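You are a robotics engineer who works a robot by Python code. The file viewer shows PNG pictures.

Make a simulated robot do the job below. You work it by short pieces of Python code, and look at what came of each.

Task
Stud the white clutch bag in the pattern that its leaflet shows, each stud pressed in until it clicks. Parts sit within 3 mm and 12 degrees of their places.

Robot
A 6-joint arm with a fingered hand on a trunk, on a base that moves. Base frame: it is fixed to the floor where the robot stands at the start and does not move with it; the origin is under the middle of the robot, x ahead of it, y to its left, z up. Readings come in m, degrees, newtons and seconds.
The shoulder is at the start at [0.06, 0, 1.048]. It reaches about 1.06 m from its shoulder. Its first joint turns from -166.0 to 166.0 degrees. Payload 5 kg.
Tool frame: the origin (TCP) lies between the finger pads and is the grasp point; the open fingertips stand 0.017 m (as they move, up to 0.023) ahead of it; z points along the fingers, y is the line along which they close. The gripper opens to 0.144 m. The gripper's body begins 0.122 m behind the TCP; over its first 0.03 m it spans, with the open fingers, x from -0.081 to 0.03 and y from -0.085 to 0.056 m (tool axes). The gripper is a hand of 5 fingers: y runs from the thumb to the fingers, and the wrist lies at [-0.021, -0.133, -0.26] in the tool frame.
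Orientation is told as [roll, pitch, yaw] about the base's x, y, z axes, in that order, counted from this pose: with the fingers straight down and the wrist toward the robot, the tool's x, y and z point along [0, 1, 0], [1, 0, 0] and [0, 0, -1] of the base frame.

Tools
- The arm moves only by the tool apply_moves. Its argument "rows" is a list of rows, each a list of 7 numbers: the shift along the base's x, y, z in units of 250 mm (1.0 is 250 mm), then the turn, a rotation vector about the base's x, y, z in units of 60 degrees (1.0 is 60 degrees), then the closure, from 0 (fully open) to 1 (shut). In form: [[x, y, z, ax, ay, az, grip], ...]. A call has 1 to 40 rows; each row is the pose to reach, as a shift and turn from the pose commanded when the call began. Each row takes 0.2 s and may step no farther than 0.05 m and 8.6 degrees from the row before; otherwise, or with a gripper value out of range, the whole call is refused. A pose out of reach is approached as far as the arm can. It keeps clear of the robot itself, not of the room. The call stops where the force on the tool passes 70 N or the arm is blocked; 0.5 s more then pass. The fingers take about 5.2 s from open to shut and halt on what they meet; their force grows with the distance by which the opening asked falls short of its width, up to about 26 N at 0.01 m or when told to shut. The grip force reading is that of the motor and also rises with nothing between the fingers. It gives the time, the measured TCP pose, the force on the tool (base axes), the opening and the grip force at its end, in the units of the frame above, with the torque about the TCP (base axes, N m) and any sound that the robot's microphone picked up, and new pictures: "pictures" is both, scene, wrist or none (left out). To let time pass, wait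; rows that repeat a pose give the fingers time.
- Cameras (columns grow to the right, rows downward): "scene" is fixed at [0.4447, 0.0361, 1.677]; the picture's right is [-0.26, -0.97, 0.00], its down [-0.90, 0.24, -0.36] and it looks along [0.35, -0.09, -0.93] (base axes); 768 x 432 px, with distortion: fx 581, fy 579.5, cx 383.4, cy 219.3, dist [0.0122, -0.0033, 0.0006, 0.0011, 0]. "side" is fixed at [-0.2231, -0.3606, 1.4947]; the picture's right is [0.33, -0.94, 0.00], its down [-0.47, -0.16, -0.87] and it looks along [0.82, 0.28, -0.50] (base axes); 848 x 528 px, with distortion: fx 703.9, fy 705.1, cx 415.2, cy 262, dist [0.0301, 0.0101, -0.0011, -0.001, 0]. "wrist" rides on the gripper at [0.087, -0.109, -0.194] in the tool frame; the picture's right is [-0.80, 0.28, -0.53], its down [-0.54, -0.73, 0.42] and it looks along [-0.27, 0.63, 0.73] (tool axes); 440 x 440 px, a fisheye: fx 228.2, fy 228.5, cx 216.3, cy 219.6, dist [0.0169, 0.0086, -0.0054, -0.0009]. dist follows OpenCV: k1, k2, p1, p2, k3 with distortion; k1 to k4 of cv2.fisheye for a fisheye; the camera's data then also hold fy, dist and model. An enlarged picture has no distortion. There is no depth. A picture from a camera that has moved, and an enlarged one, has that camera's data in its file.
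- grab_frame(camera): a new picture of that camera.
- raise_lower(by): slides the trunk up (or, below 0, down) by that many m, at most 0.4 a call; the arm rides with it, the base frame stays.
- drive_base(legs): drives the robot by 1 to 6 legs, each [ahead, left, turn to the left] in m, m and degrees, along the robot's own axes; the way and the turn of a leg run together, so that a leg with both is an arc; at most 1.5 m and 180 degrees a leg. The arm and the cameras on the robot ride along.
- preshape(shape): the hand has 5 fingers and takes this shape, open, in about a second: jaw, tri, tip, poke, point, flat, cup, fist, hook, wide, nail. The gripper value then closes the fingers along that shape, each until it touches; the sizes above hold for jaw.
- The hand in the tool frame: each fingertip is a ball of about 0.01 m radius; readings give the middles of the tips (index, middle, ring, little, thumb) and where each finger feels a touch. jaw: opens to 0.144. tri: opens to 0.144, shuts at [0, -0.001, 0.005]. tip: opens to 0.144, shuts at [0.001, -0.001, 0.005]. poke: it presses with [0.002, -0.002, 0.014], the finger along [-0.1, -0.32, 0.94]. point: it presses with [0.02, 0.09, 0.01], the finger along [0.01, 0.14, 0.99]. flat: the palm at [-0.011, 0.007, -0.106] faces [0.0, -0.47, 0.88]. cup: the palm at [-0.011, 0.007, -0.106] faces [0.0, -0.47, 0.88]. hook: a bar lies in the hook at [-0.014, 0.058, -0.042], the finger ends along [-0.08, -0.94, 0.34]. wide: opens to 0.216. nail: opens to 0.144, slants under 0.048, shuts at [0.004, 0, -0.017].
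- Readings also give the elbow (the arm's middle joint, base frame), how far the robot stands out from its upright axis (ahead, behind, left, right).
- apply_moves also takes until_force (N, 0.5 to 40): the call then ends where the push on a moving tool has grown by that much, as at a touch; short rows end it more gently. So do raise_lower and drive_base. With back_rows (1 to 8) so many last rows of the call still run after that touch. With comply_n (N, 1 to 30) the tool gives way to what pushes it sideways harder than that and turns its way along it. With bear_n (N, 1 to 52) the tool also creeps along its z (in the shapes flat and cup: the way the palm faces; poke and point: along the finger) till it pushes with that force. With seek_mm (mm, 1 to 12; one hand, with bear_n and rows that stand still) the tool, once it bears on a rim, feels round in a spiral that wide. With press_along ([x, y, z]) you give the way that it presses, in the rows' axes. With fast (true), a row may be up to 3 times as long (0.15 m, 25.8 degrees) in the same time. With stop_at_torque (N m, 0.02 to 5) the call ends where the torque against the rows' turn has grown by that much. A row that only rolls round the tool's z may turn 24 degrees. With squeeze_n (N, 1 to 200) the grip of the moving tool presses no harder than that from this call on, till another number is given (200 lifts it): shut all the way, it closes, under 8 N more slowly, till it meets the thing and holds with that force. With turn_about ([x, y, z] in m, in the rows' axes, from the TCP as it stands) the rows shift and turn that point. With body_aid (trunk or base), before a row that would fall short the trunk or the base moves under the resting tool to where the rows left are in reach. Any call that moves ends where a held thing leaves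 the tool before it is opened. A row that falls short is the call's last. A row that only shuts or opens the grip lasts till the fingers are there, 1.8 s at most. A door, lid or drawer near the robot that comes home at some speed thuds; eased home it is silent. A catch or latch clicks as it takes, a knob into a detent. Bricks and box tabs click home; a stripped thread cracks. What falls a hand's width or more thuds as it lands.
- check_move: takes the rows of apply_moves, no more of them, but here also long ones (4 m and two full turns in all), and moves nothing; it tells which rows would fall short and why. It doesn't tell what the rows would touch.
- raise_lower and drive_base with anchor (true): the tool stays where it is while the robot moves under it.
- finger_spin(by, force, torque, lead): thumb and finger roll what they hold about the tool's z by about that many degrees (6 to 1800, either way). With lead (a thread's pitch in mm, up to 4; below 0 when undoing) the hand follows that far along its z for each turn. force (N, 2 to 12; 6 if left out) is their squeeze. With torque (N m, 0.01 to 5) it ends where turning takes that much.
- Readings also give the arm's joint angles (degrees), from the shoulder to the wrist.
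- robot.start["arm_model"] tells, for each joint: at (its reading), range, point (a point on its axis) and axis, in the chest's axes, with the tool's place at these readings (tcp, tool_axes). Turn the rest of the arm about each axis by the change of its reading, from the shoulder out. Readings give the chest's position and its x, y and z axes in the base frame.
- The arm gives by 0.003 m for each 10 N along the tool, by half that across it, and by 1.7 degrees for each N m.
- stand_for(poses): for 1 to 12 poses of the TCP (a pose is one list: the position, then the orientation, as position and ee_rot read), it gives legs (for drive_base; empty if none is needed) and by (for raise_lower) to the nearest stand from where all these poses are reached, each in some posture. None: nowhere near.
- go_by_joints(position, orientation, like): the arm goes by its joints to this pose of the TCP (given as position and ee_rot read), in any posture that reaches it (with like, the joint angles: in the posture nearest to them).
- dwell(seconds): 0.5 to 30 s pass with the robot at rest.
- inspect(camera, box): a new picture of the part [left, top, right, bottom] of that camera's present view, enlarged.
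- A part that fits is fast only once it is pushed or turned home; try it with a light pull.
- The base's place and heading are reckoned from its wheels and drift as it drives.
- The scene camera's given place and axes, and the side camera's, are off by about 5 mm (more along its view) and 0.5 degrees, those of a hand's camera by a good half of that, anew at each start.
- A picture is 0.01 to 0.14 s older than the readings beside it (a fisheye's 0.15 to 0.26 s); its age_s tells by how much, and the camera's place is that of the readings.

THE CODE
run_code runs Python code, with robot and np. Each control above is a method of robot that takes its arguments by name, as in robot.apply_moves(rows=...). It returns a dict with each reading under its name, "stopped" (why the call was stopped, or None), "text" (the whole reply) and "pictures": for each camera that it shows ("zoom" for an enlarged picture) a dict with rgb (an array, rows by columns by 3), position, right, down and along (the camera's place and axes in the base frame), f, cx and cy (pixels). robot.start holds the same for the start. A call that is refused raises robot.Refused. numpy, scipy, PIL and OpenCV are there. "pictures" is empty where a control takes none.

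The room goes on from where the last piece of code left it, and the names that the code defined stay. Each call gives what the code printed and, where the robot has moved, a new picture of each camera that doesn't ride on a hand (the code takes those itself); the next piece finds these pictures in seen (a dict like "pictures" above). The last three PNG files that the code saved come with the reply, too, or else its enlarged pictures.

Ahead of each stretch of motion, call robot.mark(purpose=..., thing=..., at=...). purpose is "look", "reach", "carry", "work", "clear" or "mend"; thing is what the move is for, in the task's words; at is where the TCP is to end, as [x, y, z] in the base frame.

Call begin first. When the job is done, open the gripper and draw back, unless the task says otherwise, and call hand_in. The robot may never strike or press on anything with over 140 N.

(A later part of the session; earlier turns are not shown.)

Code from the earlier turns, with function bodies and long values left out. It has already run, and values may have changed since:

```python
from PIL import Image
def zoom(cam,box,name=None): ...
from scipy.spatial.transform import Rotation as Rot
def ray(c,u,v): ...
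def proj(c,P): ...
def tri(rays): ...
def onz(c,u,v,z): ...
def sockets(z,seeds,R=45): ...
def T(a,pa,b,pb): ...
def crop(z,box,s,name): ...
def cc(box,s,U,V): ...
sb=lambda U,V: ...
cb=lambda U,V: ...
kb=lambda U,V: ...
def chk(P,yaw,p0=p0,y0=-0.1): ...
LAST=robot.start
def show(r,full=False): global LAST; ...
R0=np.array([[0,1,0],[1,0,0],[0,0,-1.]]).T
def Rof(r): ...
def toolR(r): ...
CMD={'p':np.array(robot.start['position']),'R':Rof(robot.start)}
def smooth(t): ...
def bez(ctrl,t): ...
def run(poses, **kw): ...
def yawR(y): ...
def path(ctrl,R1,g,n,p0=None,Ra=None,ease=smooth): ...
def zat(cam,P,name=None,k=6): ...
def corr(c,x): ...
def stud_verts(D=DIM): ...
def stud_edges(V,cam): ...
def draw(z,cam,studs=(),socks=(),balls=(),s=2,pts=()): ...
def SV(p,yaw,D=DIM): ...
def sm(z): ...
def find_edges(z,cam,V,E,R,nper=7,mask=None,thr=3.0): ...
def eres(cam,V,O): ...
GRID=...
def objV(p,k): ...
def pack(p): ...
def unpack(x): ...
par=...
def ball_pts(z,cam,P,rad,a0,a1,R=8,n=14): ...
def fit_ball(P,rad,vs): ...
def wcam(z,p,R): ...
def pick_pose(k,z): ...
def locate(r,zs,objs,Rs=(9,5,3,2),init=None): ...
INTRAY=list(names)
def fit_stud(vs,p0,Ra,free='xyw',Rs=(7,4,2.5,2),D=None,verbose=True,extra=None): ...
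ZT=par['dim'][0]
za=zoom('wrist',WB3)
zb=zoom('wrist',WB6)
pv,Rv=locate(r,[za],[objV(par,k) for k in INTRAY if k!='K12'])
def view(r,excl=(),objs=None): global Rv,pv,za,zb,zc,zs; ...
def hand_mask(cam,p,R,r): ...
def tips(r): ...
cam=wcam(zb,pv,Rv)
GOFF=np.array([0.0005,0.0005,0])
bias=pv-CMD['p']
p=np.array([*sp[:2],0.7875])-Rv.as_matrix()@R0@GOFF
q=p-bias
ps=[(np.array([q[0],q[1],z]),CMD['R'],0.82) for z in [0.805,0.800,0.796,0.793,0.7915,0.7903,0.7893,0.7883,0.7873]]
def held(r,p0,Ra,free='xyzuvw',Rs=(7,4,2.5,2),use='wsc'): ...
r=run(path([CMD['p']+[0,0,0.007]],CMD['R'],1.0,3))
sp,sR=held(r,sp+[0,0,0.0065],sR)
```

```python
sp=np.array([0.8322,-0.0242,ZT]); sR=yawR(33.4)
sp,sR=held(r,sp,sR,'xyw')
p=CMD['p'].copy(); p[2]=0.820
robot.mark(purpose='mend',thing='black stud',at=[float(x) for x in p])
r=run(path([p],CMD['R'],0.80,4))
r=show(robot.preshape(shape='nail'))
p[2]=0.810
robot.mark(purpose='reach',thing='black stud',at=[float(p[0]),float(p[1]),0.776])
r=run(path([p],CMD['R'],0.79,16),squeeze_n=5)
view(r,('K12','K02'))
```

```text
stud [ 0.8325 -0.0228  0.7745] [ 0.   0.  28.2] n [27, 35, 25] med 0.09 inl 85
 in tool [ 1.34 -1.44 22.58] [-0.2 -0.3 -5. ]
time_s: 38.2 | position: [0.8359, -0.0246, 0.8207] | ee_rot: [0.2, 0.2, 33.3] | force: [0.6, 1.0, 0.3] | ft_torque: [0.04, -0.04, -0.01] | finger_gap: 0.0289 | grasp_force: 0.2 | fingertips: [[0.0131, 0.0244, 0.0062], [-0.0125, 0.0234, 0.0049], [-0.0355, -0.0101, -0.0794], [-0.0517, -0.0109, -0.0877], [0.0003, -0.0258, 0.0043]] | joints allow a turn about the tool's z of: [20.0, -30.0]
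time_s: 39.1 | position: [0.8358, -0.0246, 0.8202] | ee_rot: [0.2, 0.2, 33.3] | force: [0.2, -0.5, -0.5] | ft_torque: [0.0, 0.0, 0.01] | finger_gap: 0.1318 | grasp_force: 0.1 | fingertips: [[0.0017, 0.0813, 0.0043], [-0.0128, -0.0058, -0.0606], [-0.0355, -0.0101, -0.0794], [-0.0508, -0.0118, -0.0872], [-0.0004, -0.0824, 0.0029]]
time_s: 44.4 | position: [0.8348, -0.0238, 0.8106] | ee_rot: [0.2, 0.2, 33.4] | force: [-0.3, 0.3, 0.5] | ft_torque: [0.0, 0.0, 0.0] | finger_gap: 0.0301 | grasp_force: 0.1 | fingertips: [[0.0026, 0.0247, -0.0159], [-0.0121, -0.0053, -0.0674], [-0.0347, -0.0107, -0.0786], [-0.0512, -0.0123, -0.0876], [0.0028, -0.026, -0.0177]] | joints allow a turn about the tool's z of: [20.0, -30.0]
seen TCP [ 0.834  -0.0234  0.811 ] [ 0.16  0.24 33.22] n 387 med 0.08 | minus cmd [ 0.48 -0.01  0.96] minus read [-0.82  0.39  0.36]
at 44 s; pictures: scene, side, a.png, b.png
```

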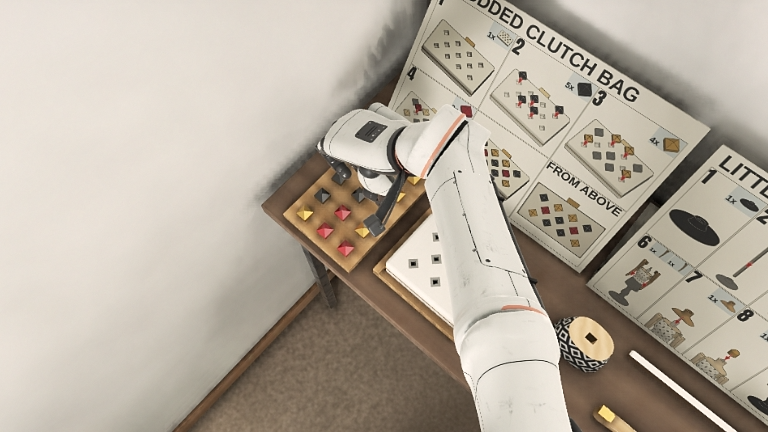

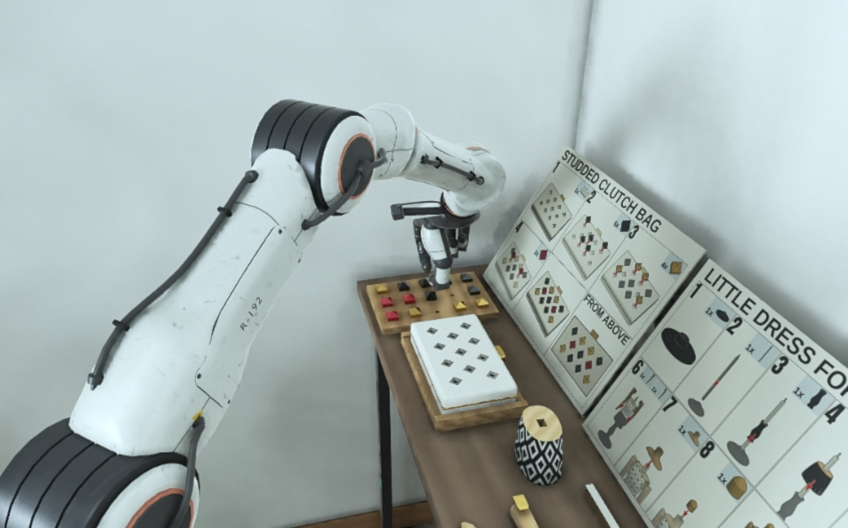

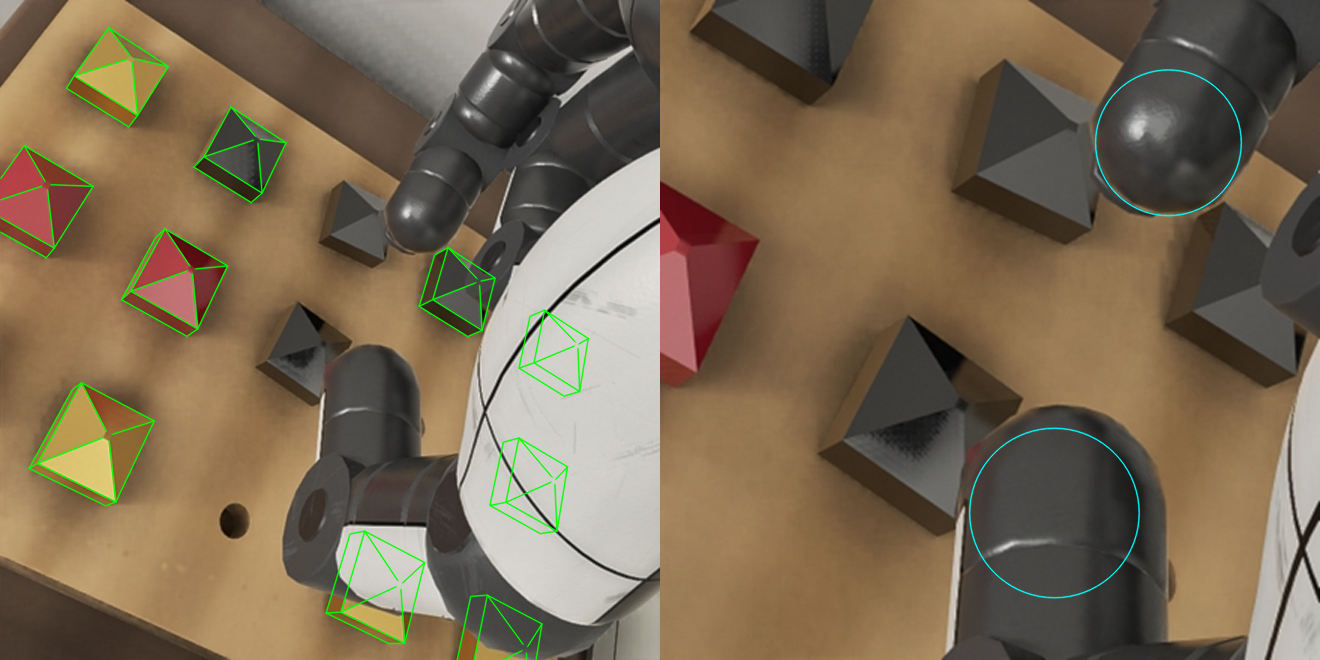

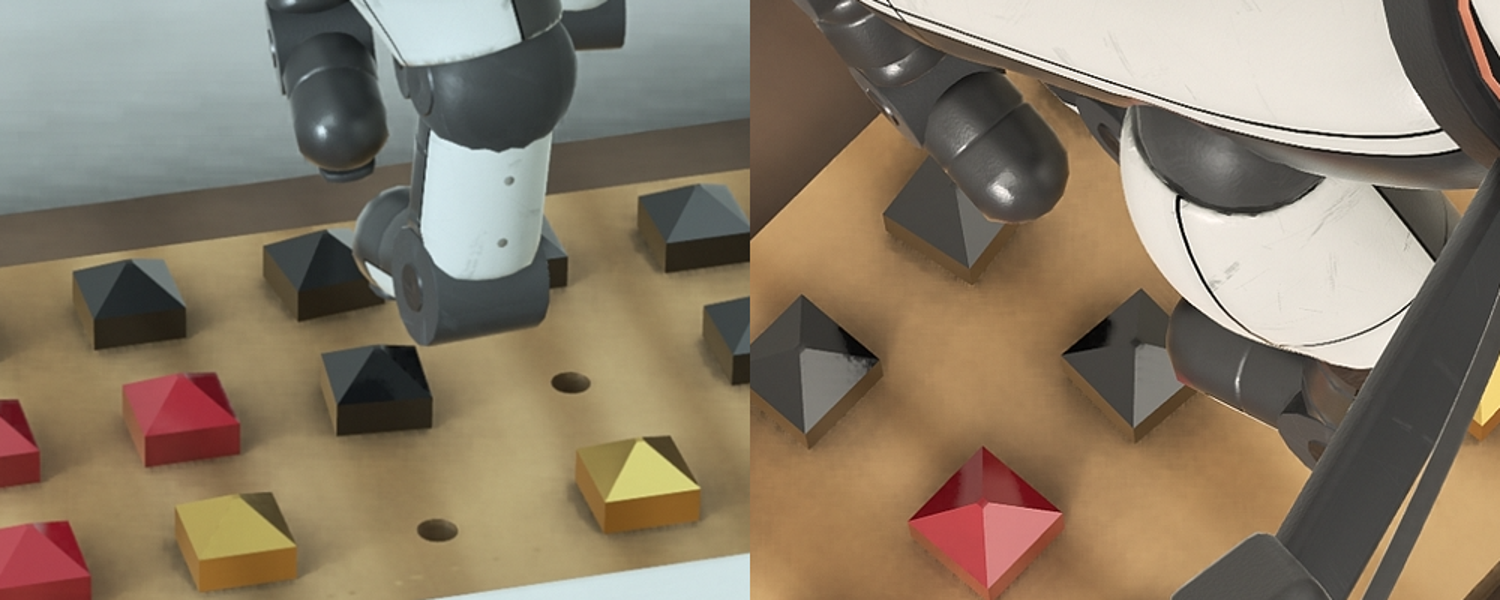

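```python
cA=wcam(za,pv,Rv);cB=wcam(zb,pv,Rv);cS=corr(zs,par['side']);cC=corr(zc,par['scene'])
def tt(l):
    P,e=tri([ray(c,*q) for c,q in l]); return ((Rv.as_matrix()@R0).T@(P-pv)*1000).round(1),np.round(np.array(e)*1000,1)
print('thumb IP',tt([(cA,(207,343)),(cS,(449,258.5)),(cC,(500.5,310))]))
print('index DIP',tt([(cA,(285,85)),(cC,(224,89))]))
print('nail mid',tt([(cB,((1122-660)/1.5,205/1.5)),(cS,(349/1.5+174,177/1.5+64))]))
zq=zoom('wrist',[195,215,269,289]); Image.fromarray(zq['rgb']).resize((1100,1100),Image.BICUBIC).save('a.png')
crop(zs,(320,60,620,320),4,'b.png')
zq2=zat('side',pv+[0,0,0.04],'c.png')
```

```text
thumb IP (array([  9. , -53.1, -23.6]), array([3.3, 0.4, 3.3]))
index DIP (array([ 10. ,  50.3, -18.4]), array([0.5, 0.5]))
nail mid (array([ 2.1, 18.7, -7.7]), array([0.1, 0.1]))
at 44 s; pictures: a.png, b.png, c.png
```

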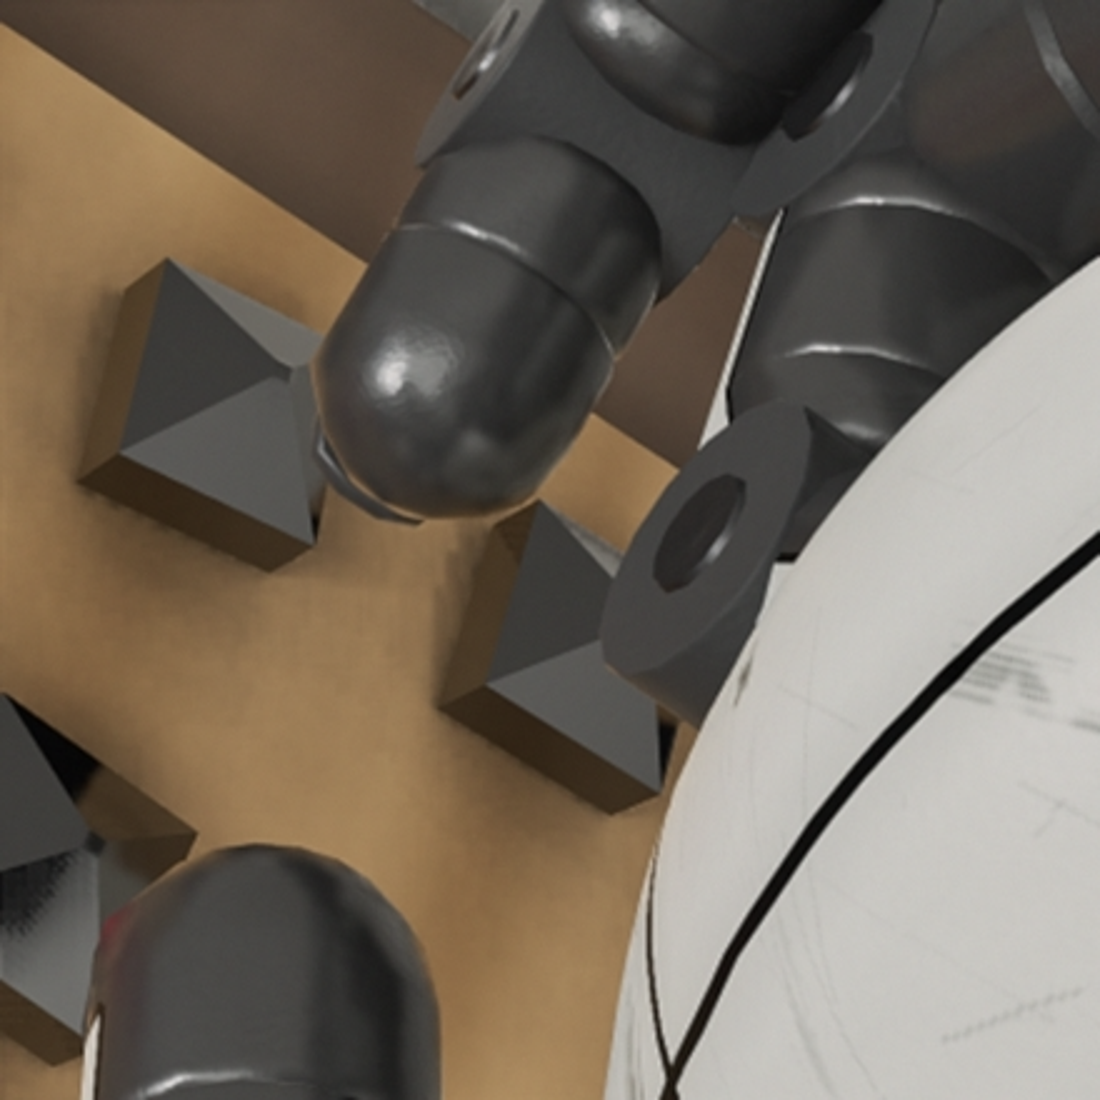

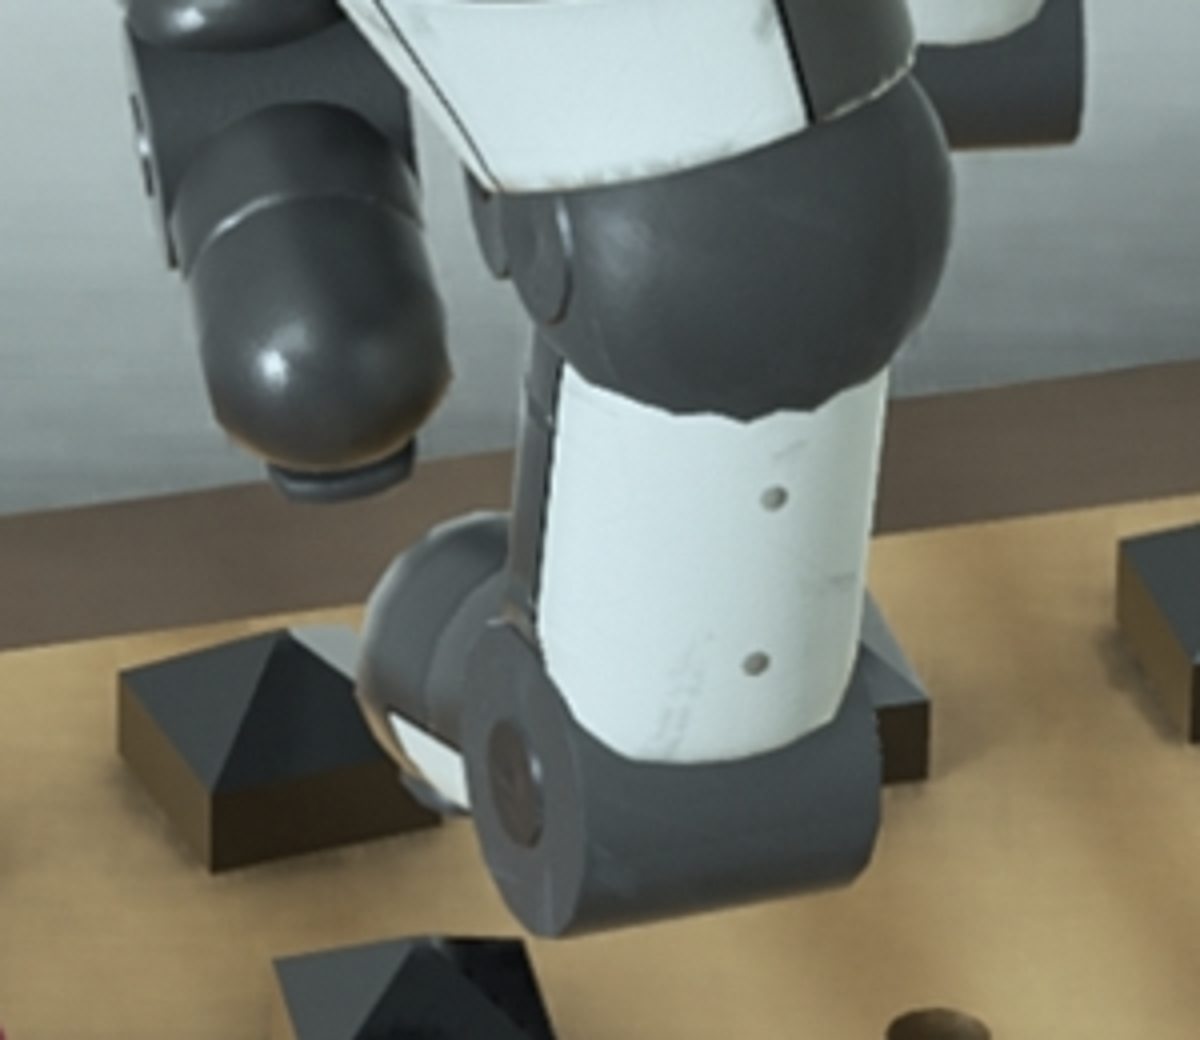

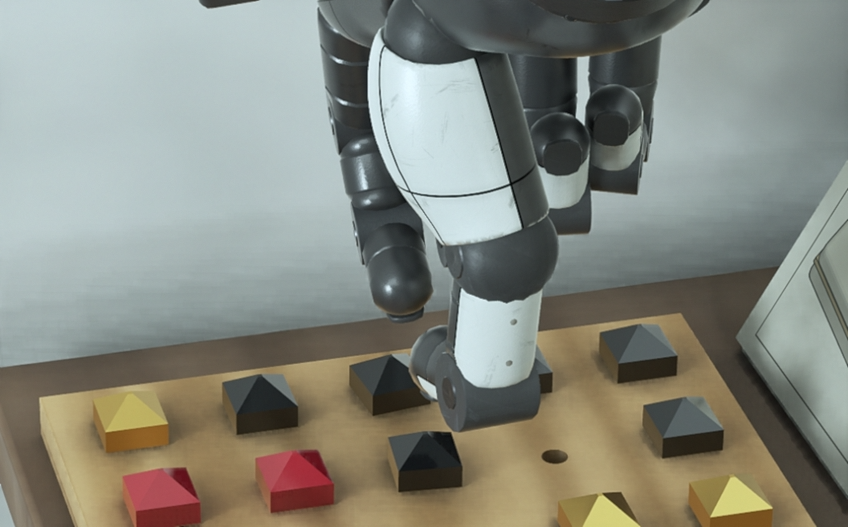

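```python
cQ=wcam(zq,pv,Rv)
sq=lambda U,V:cc((320,60),4,U,V); wq=lambda U,V:cc((0,0),2.5,U,V)
print('thumb IP',tt([(cA,(207.3,343)),(cS,sq(515,782))]))
print('index DIP',tt([(cQ,wq(485,52)),(cS,sq(141,143))]))
print('nail left',tt([(cQ,wq(318,455)),(cS,sq(270,478))]))
print('nail mid',tt([(cQ,wq(365,508)),(cS,sq(345,497))]))
tp=tips(r)+pv-r['position']
Pi,ri,e=fit_ball(tp[0],0.0095,[(zq,cQ,20,90),(zq,cQ,160,200),(zs,cS,10,50),(zs,cS,130,180),(zc,cC,-20,130)]); print(ri,e,((Rv.as_matrix()@R0).T@(Pi-pv)).round(4))
Pt,rt,e=fit_ball(tp[2],0.0105,[(zq,cQ,190,350),(zs,cS,150,270),(zc,cC,130,240)]); print(rt,e,((Rv.as_matrix()@R0).T@(Pt-pv)).round(4))
```

```text
thumb IP (array([ 10.5, -57.8, -27.8]), array([0.4, 0.4]))
index DIP (array([ 11.6,  48.5, -23.4]), array([0.3, 0.3]))
nail left (array([ 8.2, 18.7, -9.7]), array([0.3, 0.3]))
nail mid (array([ 2.1, 18.8, -7.1]), array([0.3, 0.3]))
0.009665863707263031 0.21557738775197616 [ 0.0023  0.026  -0.0159]
0.011054817451577284 0.1488885869408976 [ 0.0022 -0.026  -0.0182]
at 44 s; pictures: none, as the robot has not moved
```

```python
par['K12']=np.array([sp[0],sp[1],np.radians(28.2)])
def hand_mask(cam,p,R,r):
    Rt=R.as_matrix()@R0; t=np.array(r['fingertips'])
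    if r['shape']=='nail':
        caps=[(t[0],t[0]+[0,0.023,-0.0075],0.0108),(t[0]+[0,0.023,-0.0075],t[0]+[0,0.03,-0.035],0.014),(t[4],t[4]+[-0.004,-0.032,-0.010],0.0122),(t[4]+[-0.004,-0.032,-0.010],np.array([-0.005,-0.05,-0.065]),0.016),(np.array([0,-0.05,-0.085]),np.array([0,-0.04,-0.14]),0.024)]
    else:
        caps=[(t[0],t[0]+[0,0.03,-0.04],0.0112),(t[1],t[1]+[0,0.03,-0.04],0.0112),(t[4],t[4]+[0,-0.012,-0.022],0.0132),(t[4]+[0,-0.012,-0.022],np.array([0,-0.04,-0.07]),0.015),(np.array([0,-0.04,-0.085]),np.array([0,-0.04,-0.14]),0.024)]
    C=np.vstack([np.c_[p+(Rt@np.linspace(a,b,12).T).T,np.full(12,rad)] for a,b,rad in caps])
    def m(P,uv):
        d=cam['position']-P; d/=np.linalg.norm(d); v=C[:,:3]-P
        return bool(np.any((np.linalg.norm(np.cross(v,d),axis=1)<C[:,3])&(v@d>-0.002)))
    return m
GOFF=np.array([0.0025,0.0,0]); SKEW=0
p,R=pick_pose('K03',0.7730)
R=Rot.from_euler('xyz',[-0.15,-0.25,33.6],degrees=True)
bias=pv-CMD['p']; q=p-bias
ps=path([np.array([q[0],q[1],0.812]),np.array([q[0],q[1],0.80]),q],R,0.79,10)
print(robot.check_move(rows=[[float(x) for x in list((q-CMD['p']-[0,0,0.008])/0.25)+[0,0,0,0.79]]])['text'],LAST['stands out'])
robot.mark(purpose='reach',thing='black stud',at=[float(p[0]),float(p[1]),0.7685])
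r=run(ps)
WB3=[132,180,278,326]; WB6=[186,210,260,284]
view(r,('K02',))
sp,sR=held(r,np.array([*par['K03'][:2],ZT]),yawR(33.4),'xyw')
```

```text
every row is in reach
fingertips at the last pose, as now bent (base frame): [[0.915, -0.02, 0.781], [0.898, -0.049, 0.832], [0.906, -0.071, 0.844], [0.914, -0.086, 0.853], [0.872, -0.048, 0.783]] [0.911, 0.319, 0.319, 0.319]
time_s: 46.7 | position: [0.8972, -0.0352, 0.7726] | ee_rot: [-0.1, 0.0, 33.8] | force: [0.0, 0.1, 0.7] | ft_torque: [-0.02, 0.02, -0.01] | finger_gap: 0.0301 | grasp_force: 0.0 | fingertips: [[0.0026, 0.0247, -0.0159], [-0.0121, -0.0053, -0.0674], [-0.0347, -0.0107, -0.0786], [-0.0512, -0.0123, -0.0876], [0.0028, -0.026, -0.0177]] | joints allow a turn about the tool's z of: [30.0, -10.0]
seen TCP [ 0.8956 -0.0365  0.7726] [ 0.04  0.23 33.77] n 189 med 0.11 | minus cmd [ 1.09 -1.45  0.55] minus read [-1.58 -1.28 -0.02]
stud [ 0.8937 -0.033   0.7745] [ 0.   0.  33.5] n [87, 41, 89] med 0.09 inl 197
 in tool [ 4.01  0.34 -1.9 ] [-0.  -0.2 -0.3]
at 47 s; pictures: scene, side, a.png, b.png
```

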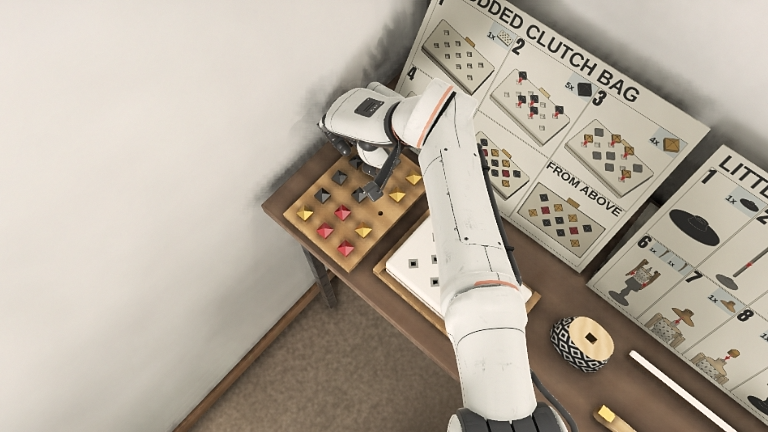

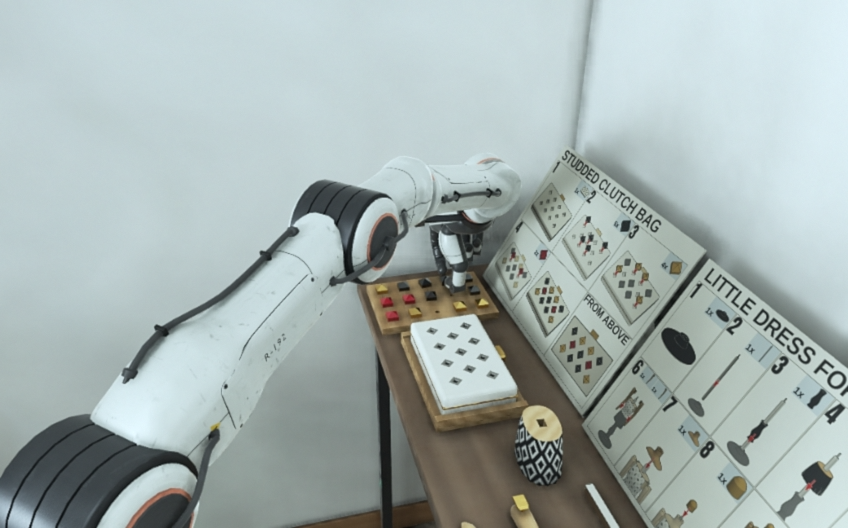

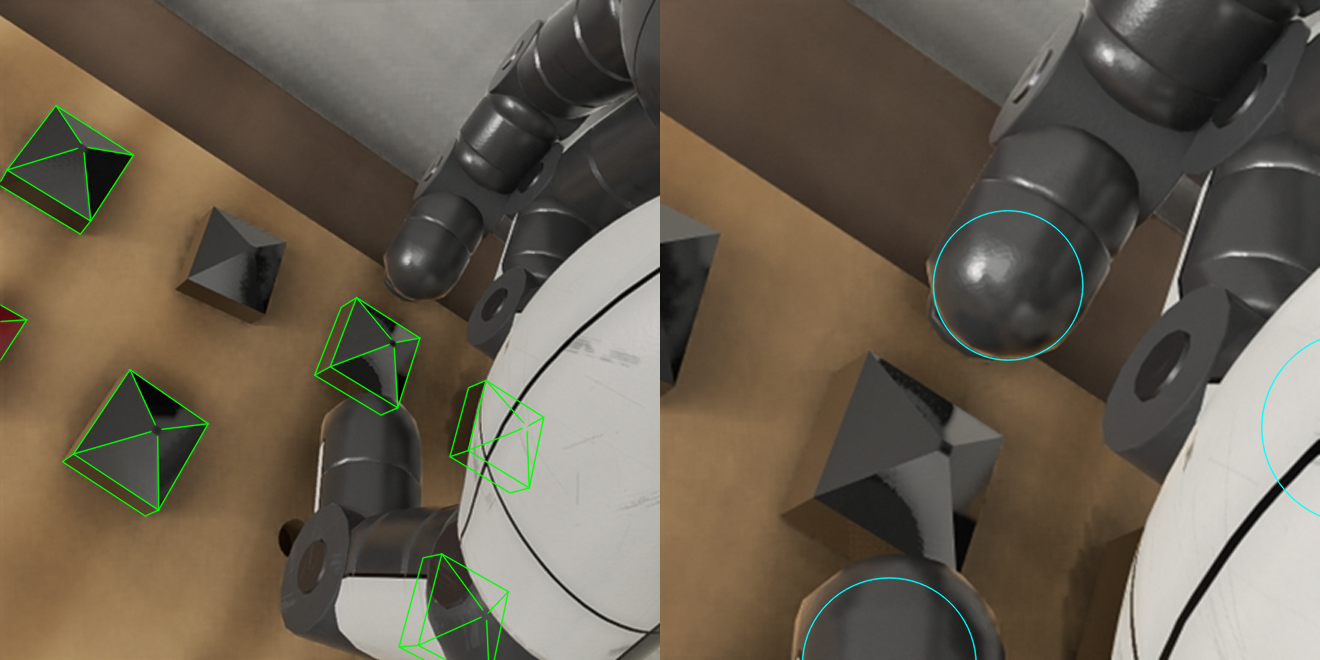

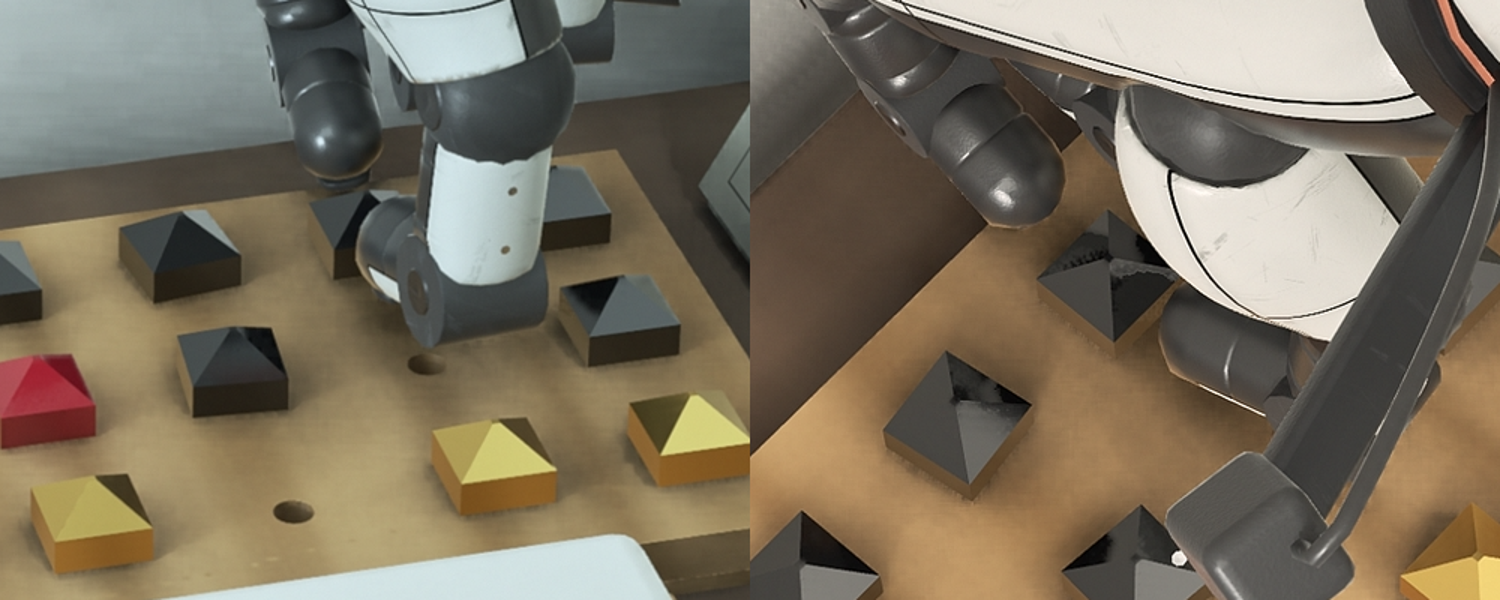

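```python
def intool(P): return (Rv.as_matrix()@R0).T@(P-pv)
d=(Rv.as_matrix()@R0)@((intool(sp)-[0.0027,0,0])*[1,1,0])
q=CMD['p']+d
ps=[(q-[0,0,dz],CMD['R'],0.79) for dz in (0.0015,0.003,0.004,0.005,0.006,0.007)]
r=run(ps,until_force=3)
view(r,('K02',))
sp,sR=held(r,sp,sR,'xyw')
```

```text
time_s: 48.6 | position: [0.8947, -0.0349, 0.7687] | ee_rot: [-0.1, -0.1, 33.8] | force: [-0.1, -0.1, 1.9] | ft_torque: [0.04, 0.0, -0.01] | finger_gap: 0.0302 | grasp_force: 0.1 | fingertips: [[0.0026, 0.0247, -0.0159], [-0.0121, -0.0053, -0.0674], [-0.0347, -0.0107, -0.0786], [-0.0512, -0.0123, -0.0876], [0.0028, -0.026, -0.0177]] | touch: [[0.0077, 0.02, -0.0053], -, -, -, -] | joints allow a turn about the tool's z of: [30.0, -10.0] | stopped in row 6: the force on the tool changed by as much as was asked; the commanded pose now lies on the row's line, as far along as the tool got
seen TCP [ 0.8953 -0.0338  0.7679] [1.000e-02 6.000e-02 3.373e+01] n 203 med 0.09 | minus cmd [ 0.61  1.08 -0.83] minus read [ 0.61  1.08 -0.83]
stud [ 0.8937 -0.033   0.7745] [ 0.   0.  33.5] n [88, 39, 73] med 0.11 inl 178
 in tool [ 1.64 -0.89 -6.62] [-0.  -0.1 -0.2]
at 49 s; pictures: scene, side, a.png, b.png
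```

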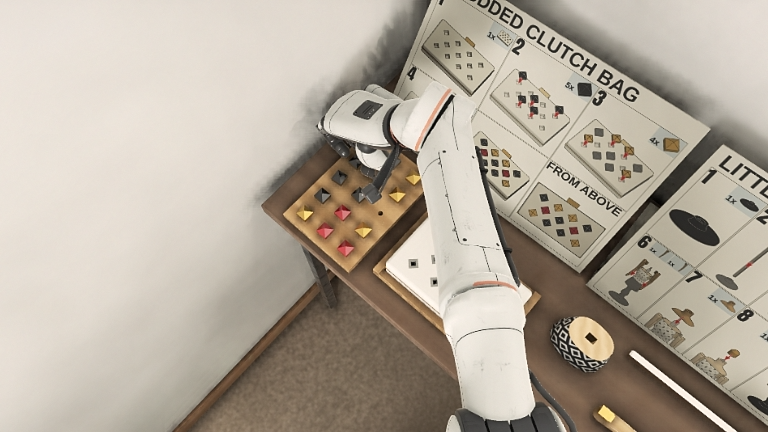

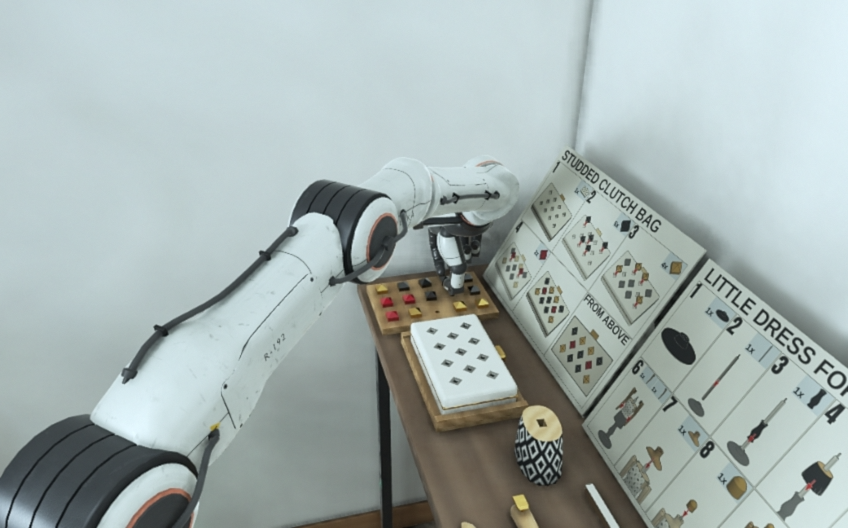

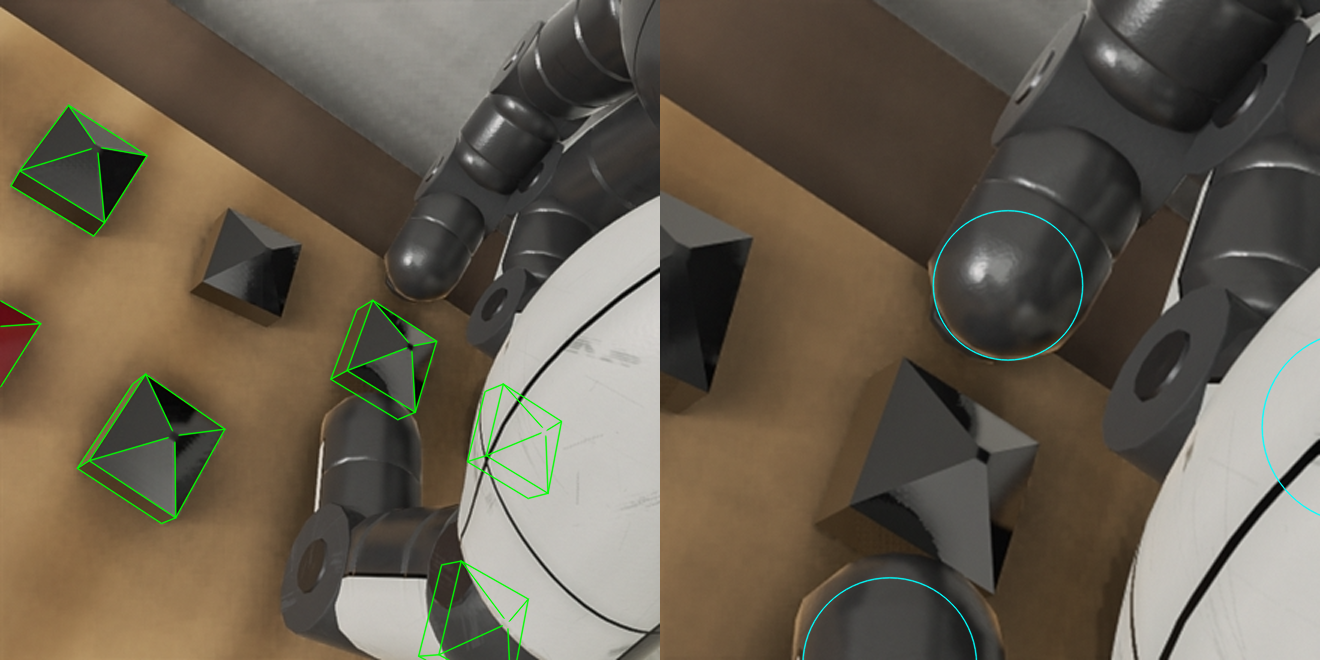

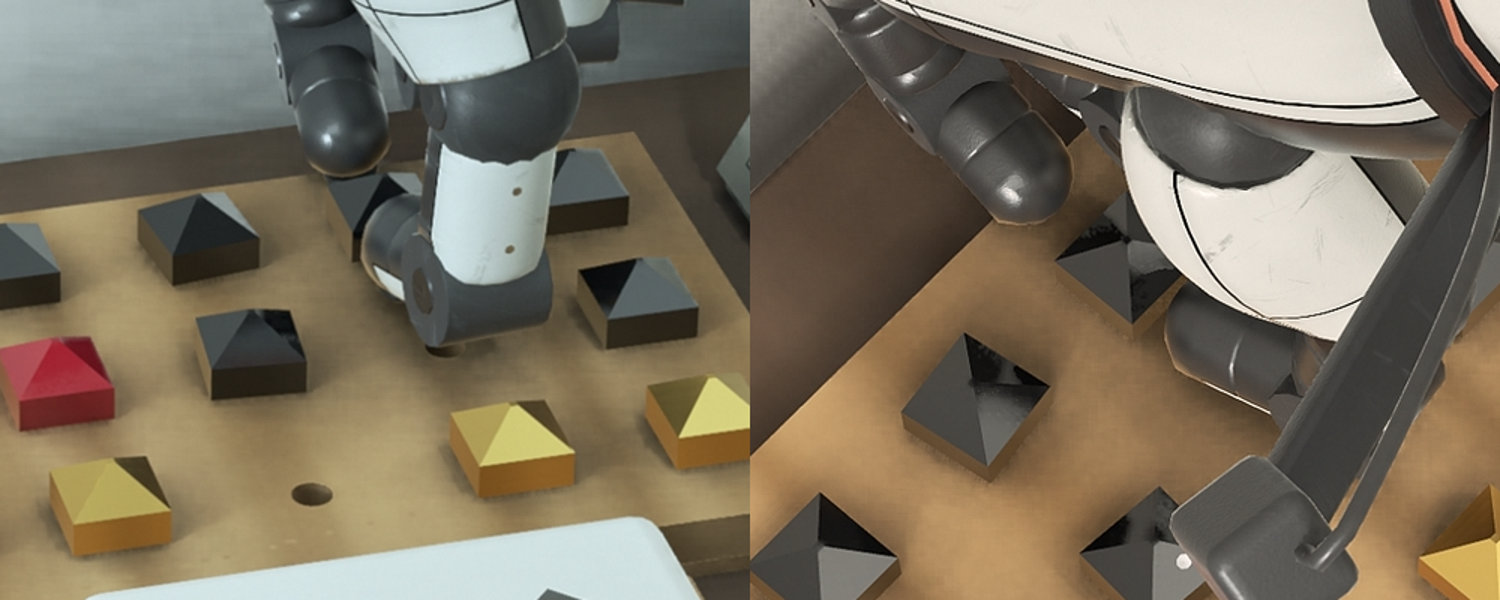

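```python
r=run([(CMD['p'],CMD['R'],1.0)],squeeze_n=5,bear_n=3)
view(r,('K02','K03'))
sp,sR=held(r,sp,sR)
Image.open('a.png').save('c.png')
robot.mark(purpose='carry',thing='black stud',at=[0.607,-0.194,0.82])
r=run(path([CMD['p']+[0,0,0.007]],CMD['R'],1.0,3))
view(r,('K02','K03'))
sp,sR=held(r,sp+[0,0,0.0055],sR,Rs=(10,7,4,2.5,2))
```

```text
time_s: 50.5 | position: [0.8948, -0.0347, 0.7683] | ee_rot: [-0.1, -0.1, 33.8] | force: [-0.7, 0.6, 3.2] | ft_torque: [0.02, 0.02, 0.02] | finger_gap: 0.0145 | grasp_force: 4.8 | fingertips: [[0.004, 0.0165, -0.0153], [-0.0123, -0.0054, -0.0804], [-0.0346, -0.0099, -0.0891], [-0.0524, -0.0091, -0.0971], [0.0029, -0.0205, -0.0183]] | touch: [[0.0049, 0.0092, -0.0115], -, -, -, [0.0031, -0.0106, -0.0139]] | joints allow a turn about the tool's z of: [30.0, -10.0]
seen TCP [ 0.8953 -0.0337  0.7676] [-0.04  0.04 33.74] n 146 med 0.09 | minus cmd [ 0.5   1.03 -0.7 ] minus read [ 0.5   1.03 -0.7 ]
stud [ 0.8932 -0.0328  0.7745] [ 0.2  0.1 34.8] n [72, 27, 52] med 0.12 inl 124
 in tool [ 1.86 -1.24 -6.88] [0.3 0.  1.1]
time_s: 51.5 | position: [0.8955, -0.0344, 0.7739] | ee_rot: [-0.2, 0.0, 33.8] | force: [-0.2, -0.9, -0.1] | ft_torque: [0.02, -0.04, -0.02] | finger_gap: 0.0139 | grasp_force: 5.3 | fingertips: [[0.004, 0.0165, -0.0153], [-0.0118, -0.0043, -0.0816], [-0.0363, -0.0069, -0.0915], [-0.0521, -0.0087, -0.0977], [0.0029, -0.0205, -0.0183]] | touch: [[0.0044, 0.0092, -0.0126], -, -, -, [0.0028, -0.0106, -0.0129]] | joints allow a turn about the tool's z of: [30.0, -10.0]
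seen TCP [ 0.8952 -0.0343  0.7717] [-1.400e-01  2.000e-02  3.377e+01] n 143 med 0.1 | minus cmd [ 0.39  0.37 -3.57] minus read [-0.31  0.07 -2.17]
stud [ 0.8945 -0.0335  0.7767] [-0.2 -0.6 34.7] n [71, 18, 53] med 0.44 inl 102
 in tool [ 1.04 -0.15 -4.94] [-0.1 -0.7  0.9]
at 51 s; pictures: scene, side, c.png, a.png, b.png
```

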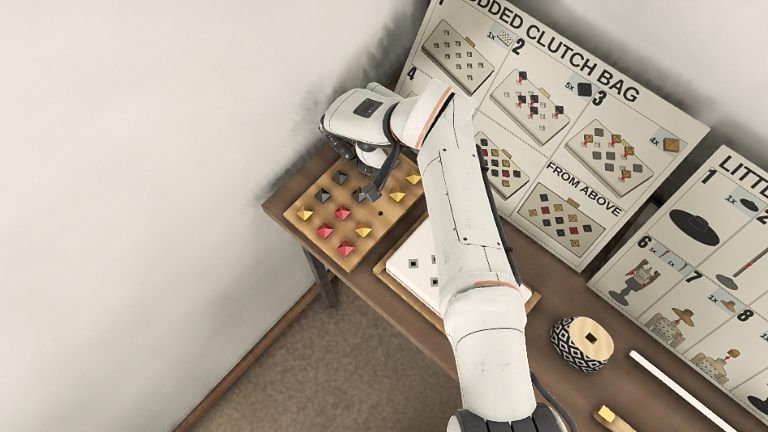

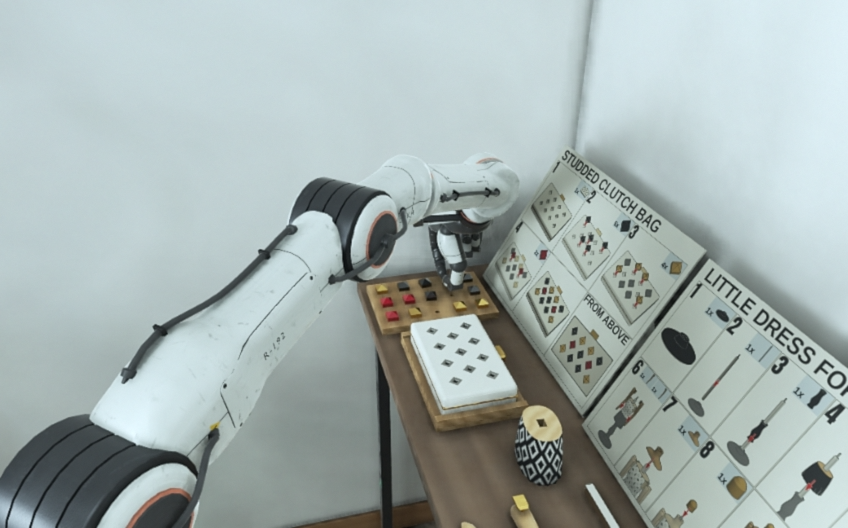

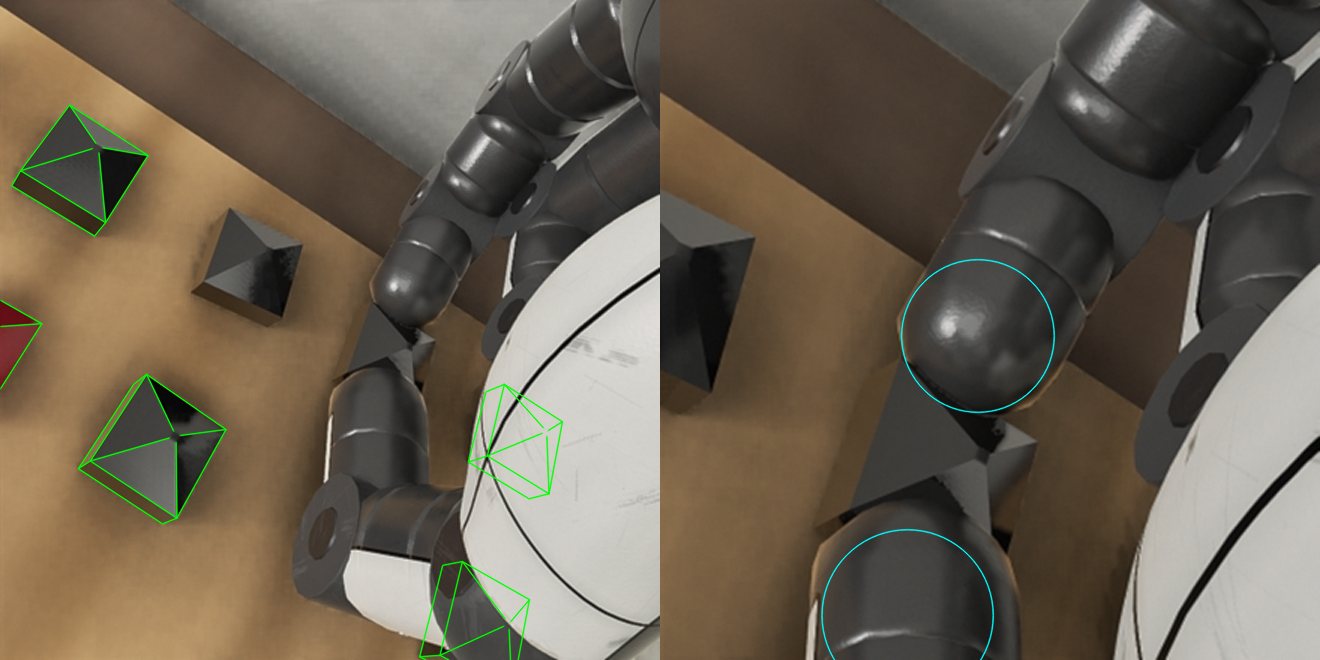

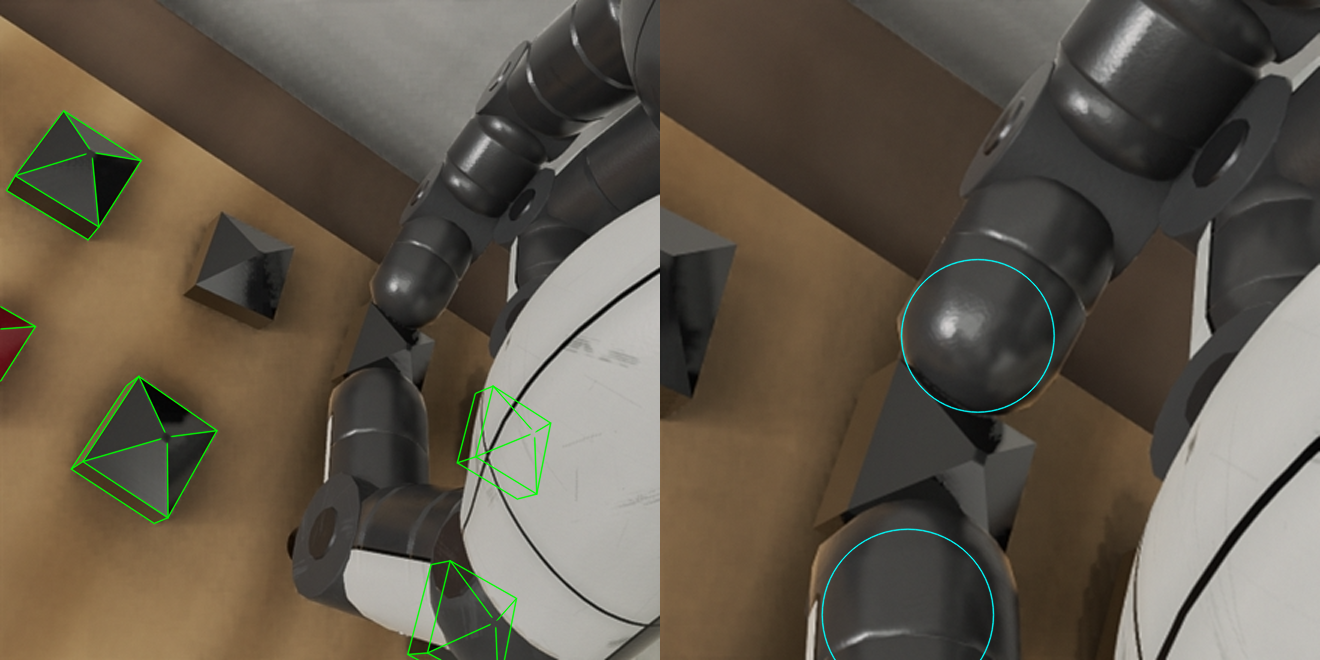

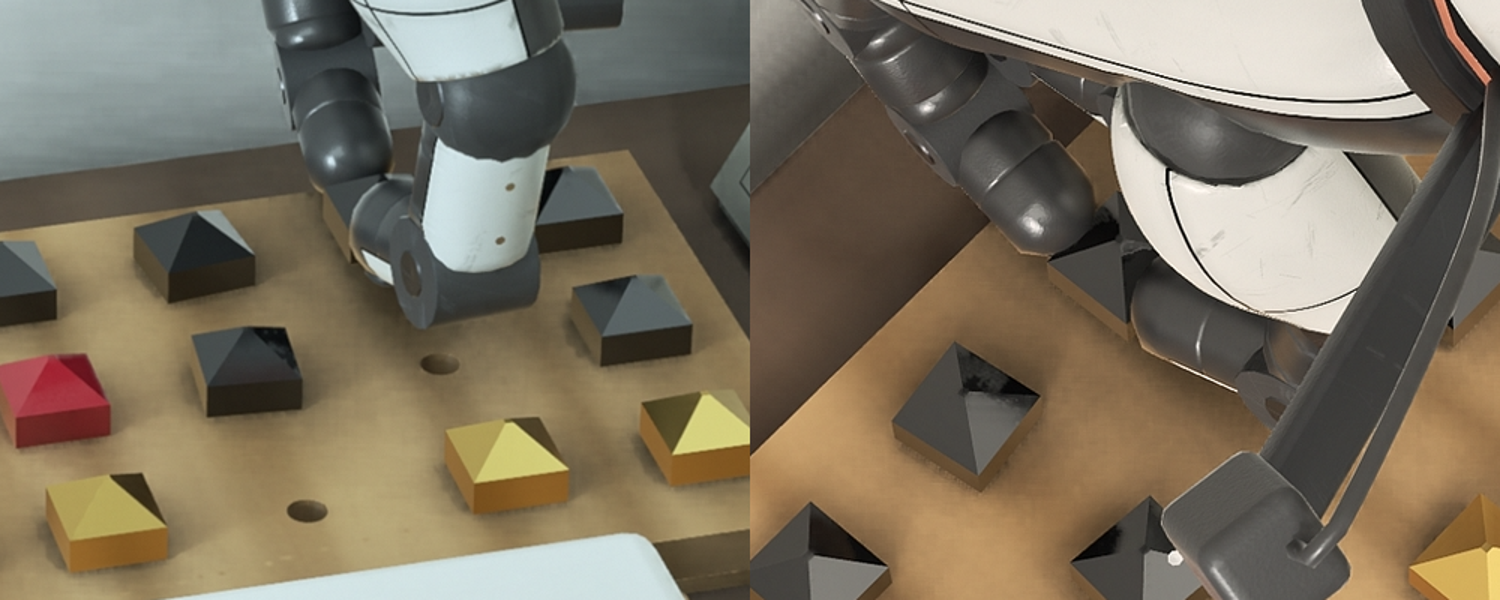

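```python
INTRAY.remove('K03')
SKV={k:objV(par,k) for k in GRID}; SKP={k:SKV[k].mean(0) for k in GRID}; ZB=par['bag'][2]; YB=np.degrees(par['bag'][3])-45
print(YB,{k:v.round(4).tolist() for k,v in SKP.items()})
hold_p=np.array([0.00186,-0.00124,-0.00688]); hold_R=Rot.from_euler('xyz',[0.3,0,1.1],degrees=True)
R=yawR(YB-1.1)
p=SKP['A3']+[0,0,0.018]-R.as_matrix()@R0@hold_p
robot.mark(purpose='carry',thing='black stud',at=[float(p[0]),float(p[1]),float(p[2]-0.018)])
a=CMD['p']
ps=path([a+[0,0,0.04],a+[0,0,0.10],(a+p)/2+[0,0,0.09],p+[0,0,0.04],p],R,1.0,17)
ps.append(ps[-1])
print(np.round([x[0] for x in ps],4))
r=run(ps)
DONE={}
def bagobjs(excl=()): return [DONE.get(k,SKV[k]) for k in GRID if k not in excl]
view(r,objs=bagobjs(('A3',)))
def heldnow(r,**kw): return held(r,pv+Rv.as_matrix()@R0@hold_p,Rv*hold_R,**kw)
sp,sR=heldnow(r)
```

```text
-11.534626562736896 {'A0': [0.7179, -0.1215, 0.8104], 'A1': [0.6811, -0.1458, 0.8104], 'A2': [0.6443, -0.1701, 0.8104], 'A3': [0.6075, -0.1944, 0.8104], 'B0': [0.6835, -0.1094, 0.8104], 'B1': [0.6467, -0.1337, 0.8104], 'B2': [0.6099, -0.158, 0.8104], 'C0': [0.6859, -0.073, 0.8104], 'C1': [0.6491, -0.0973, 0.8104], 'C2': [0.6123, -0.1216, 0.8104], 'C3': [0.5755, -0.1459, 0.8104]}
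[[ 0.8948 -0.0347  0.7773]
 [ 0.8947 -0.0347  0.7832]
 [ 0.8941 -0.0351  0.7928]
 [ 0.8914 -0.0366  0.8055]
 [ 0.8844 -0.0406  0.8203]
 [ 0.8704 -0.0485  0.8355]
 [ 0.8474 -0.0615  0.8492]
 [ 0.8153 -0.0796  0.8595]
 [ 0.776  -0.1018  0.8654]
 [ 0.7334 -0.1259  0.8662]
 [ 0.6924 -0.149   0.8625]
 [ 0.6578 -0.1686  0.8553]
 [ 0.6325 -0.1828  0.8463]
 [ 0.6173 -0.1914  0.837 ]
 [ 0.6104 -0.1954  0.829 ]
 [ 0.6085 -0.1964  0.8235]
 [ 0.6084 -0.1965  0.8215]
 [ 0.6084 -0.1965  0.8215]]
time_s: 55.1 | position: [0.6097, -0.1962, 0.8193] | ee_rot: [-0.2, 0.2, -12.5] | force: [0.0, -0.2, -0.4] | ft_torque: [0.03, -0.01, 0.02] | finger_gap: 0.0139 | grasp_force: 5.2 | fingertips: [[0.004, 0.0165, -0.0153], [-0.0118, -0.0043, -0.0816], [-0.0363, -0.0069, -0.0915], [-0.0521, -0.0087, -0.0977], [0.0029, -0.0205, -0.0183]] | touch: [[0.0044, 0.009, -0.0137], -, -, -, [0.0032, -0.0113, -0.0128]] | joints allow a turn about the tool's z of: [0.0, -110.0]
seen TCP [ 0.6076 -0.196   0.8207] [ -0.02   0.24 -12.36] n 194 med 0.08 | minus cmd [-0.77  0.5  -0.82] minus read [-2.12  0.21  1.41]
stud [ 0.6072 -0.1943  0.8266] [  0.   -0.2 -11.4] n [72, 48, 61] med 0.16 inl 131
 in tool [ 1.55 -0.77 -5.9 ] [ 0.  -0.4  1. ]
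at 55 s; pictures: scene, side, a.png, b.png
```

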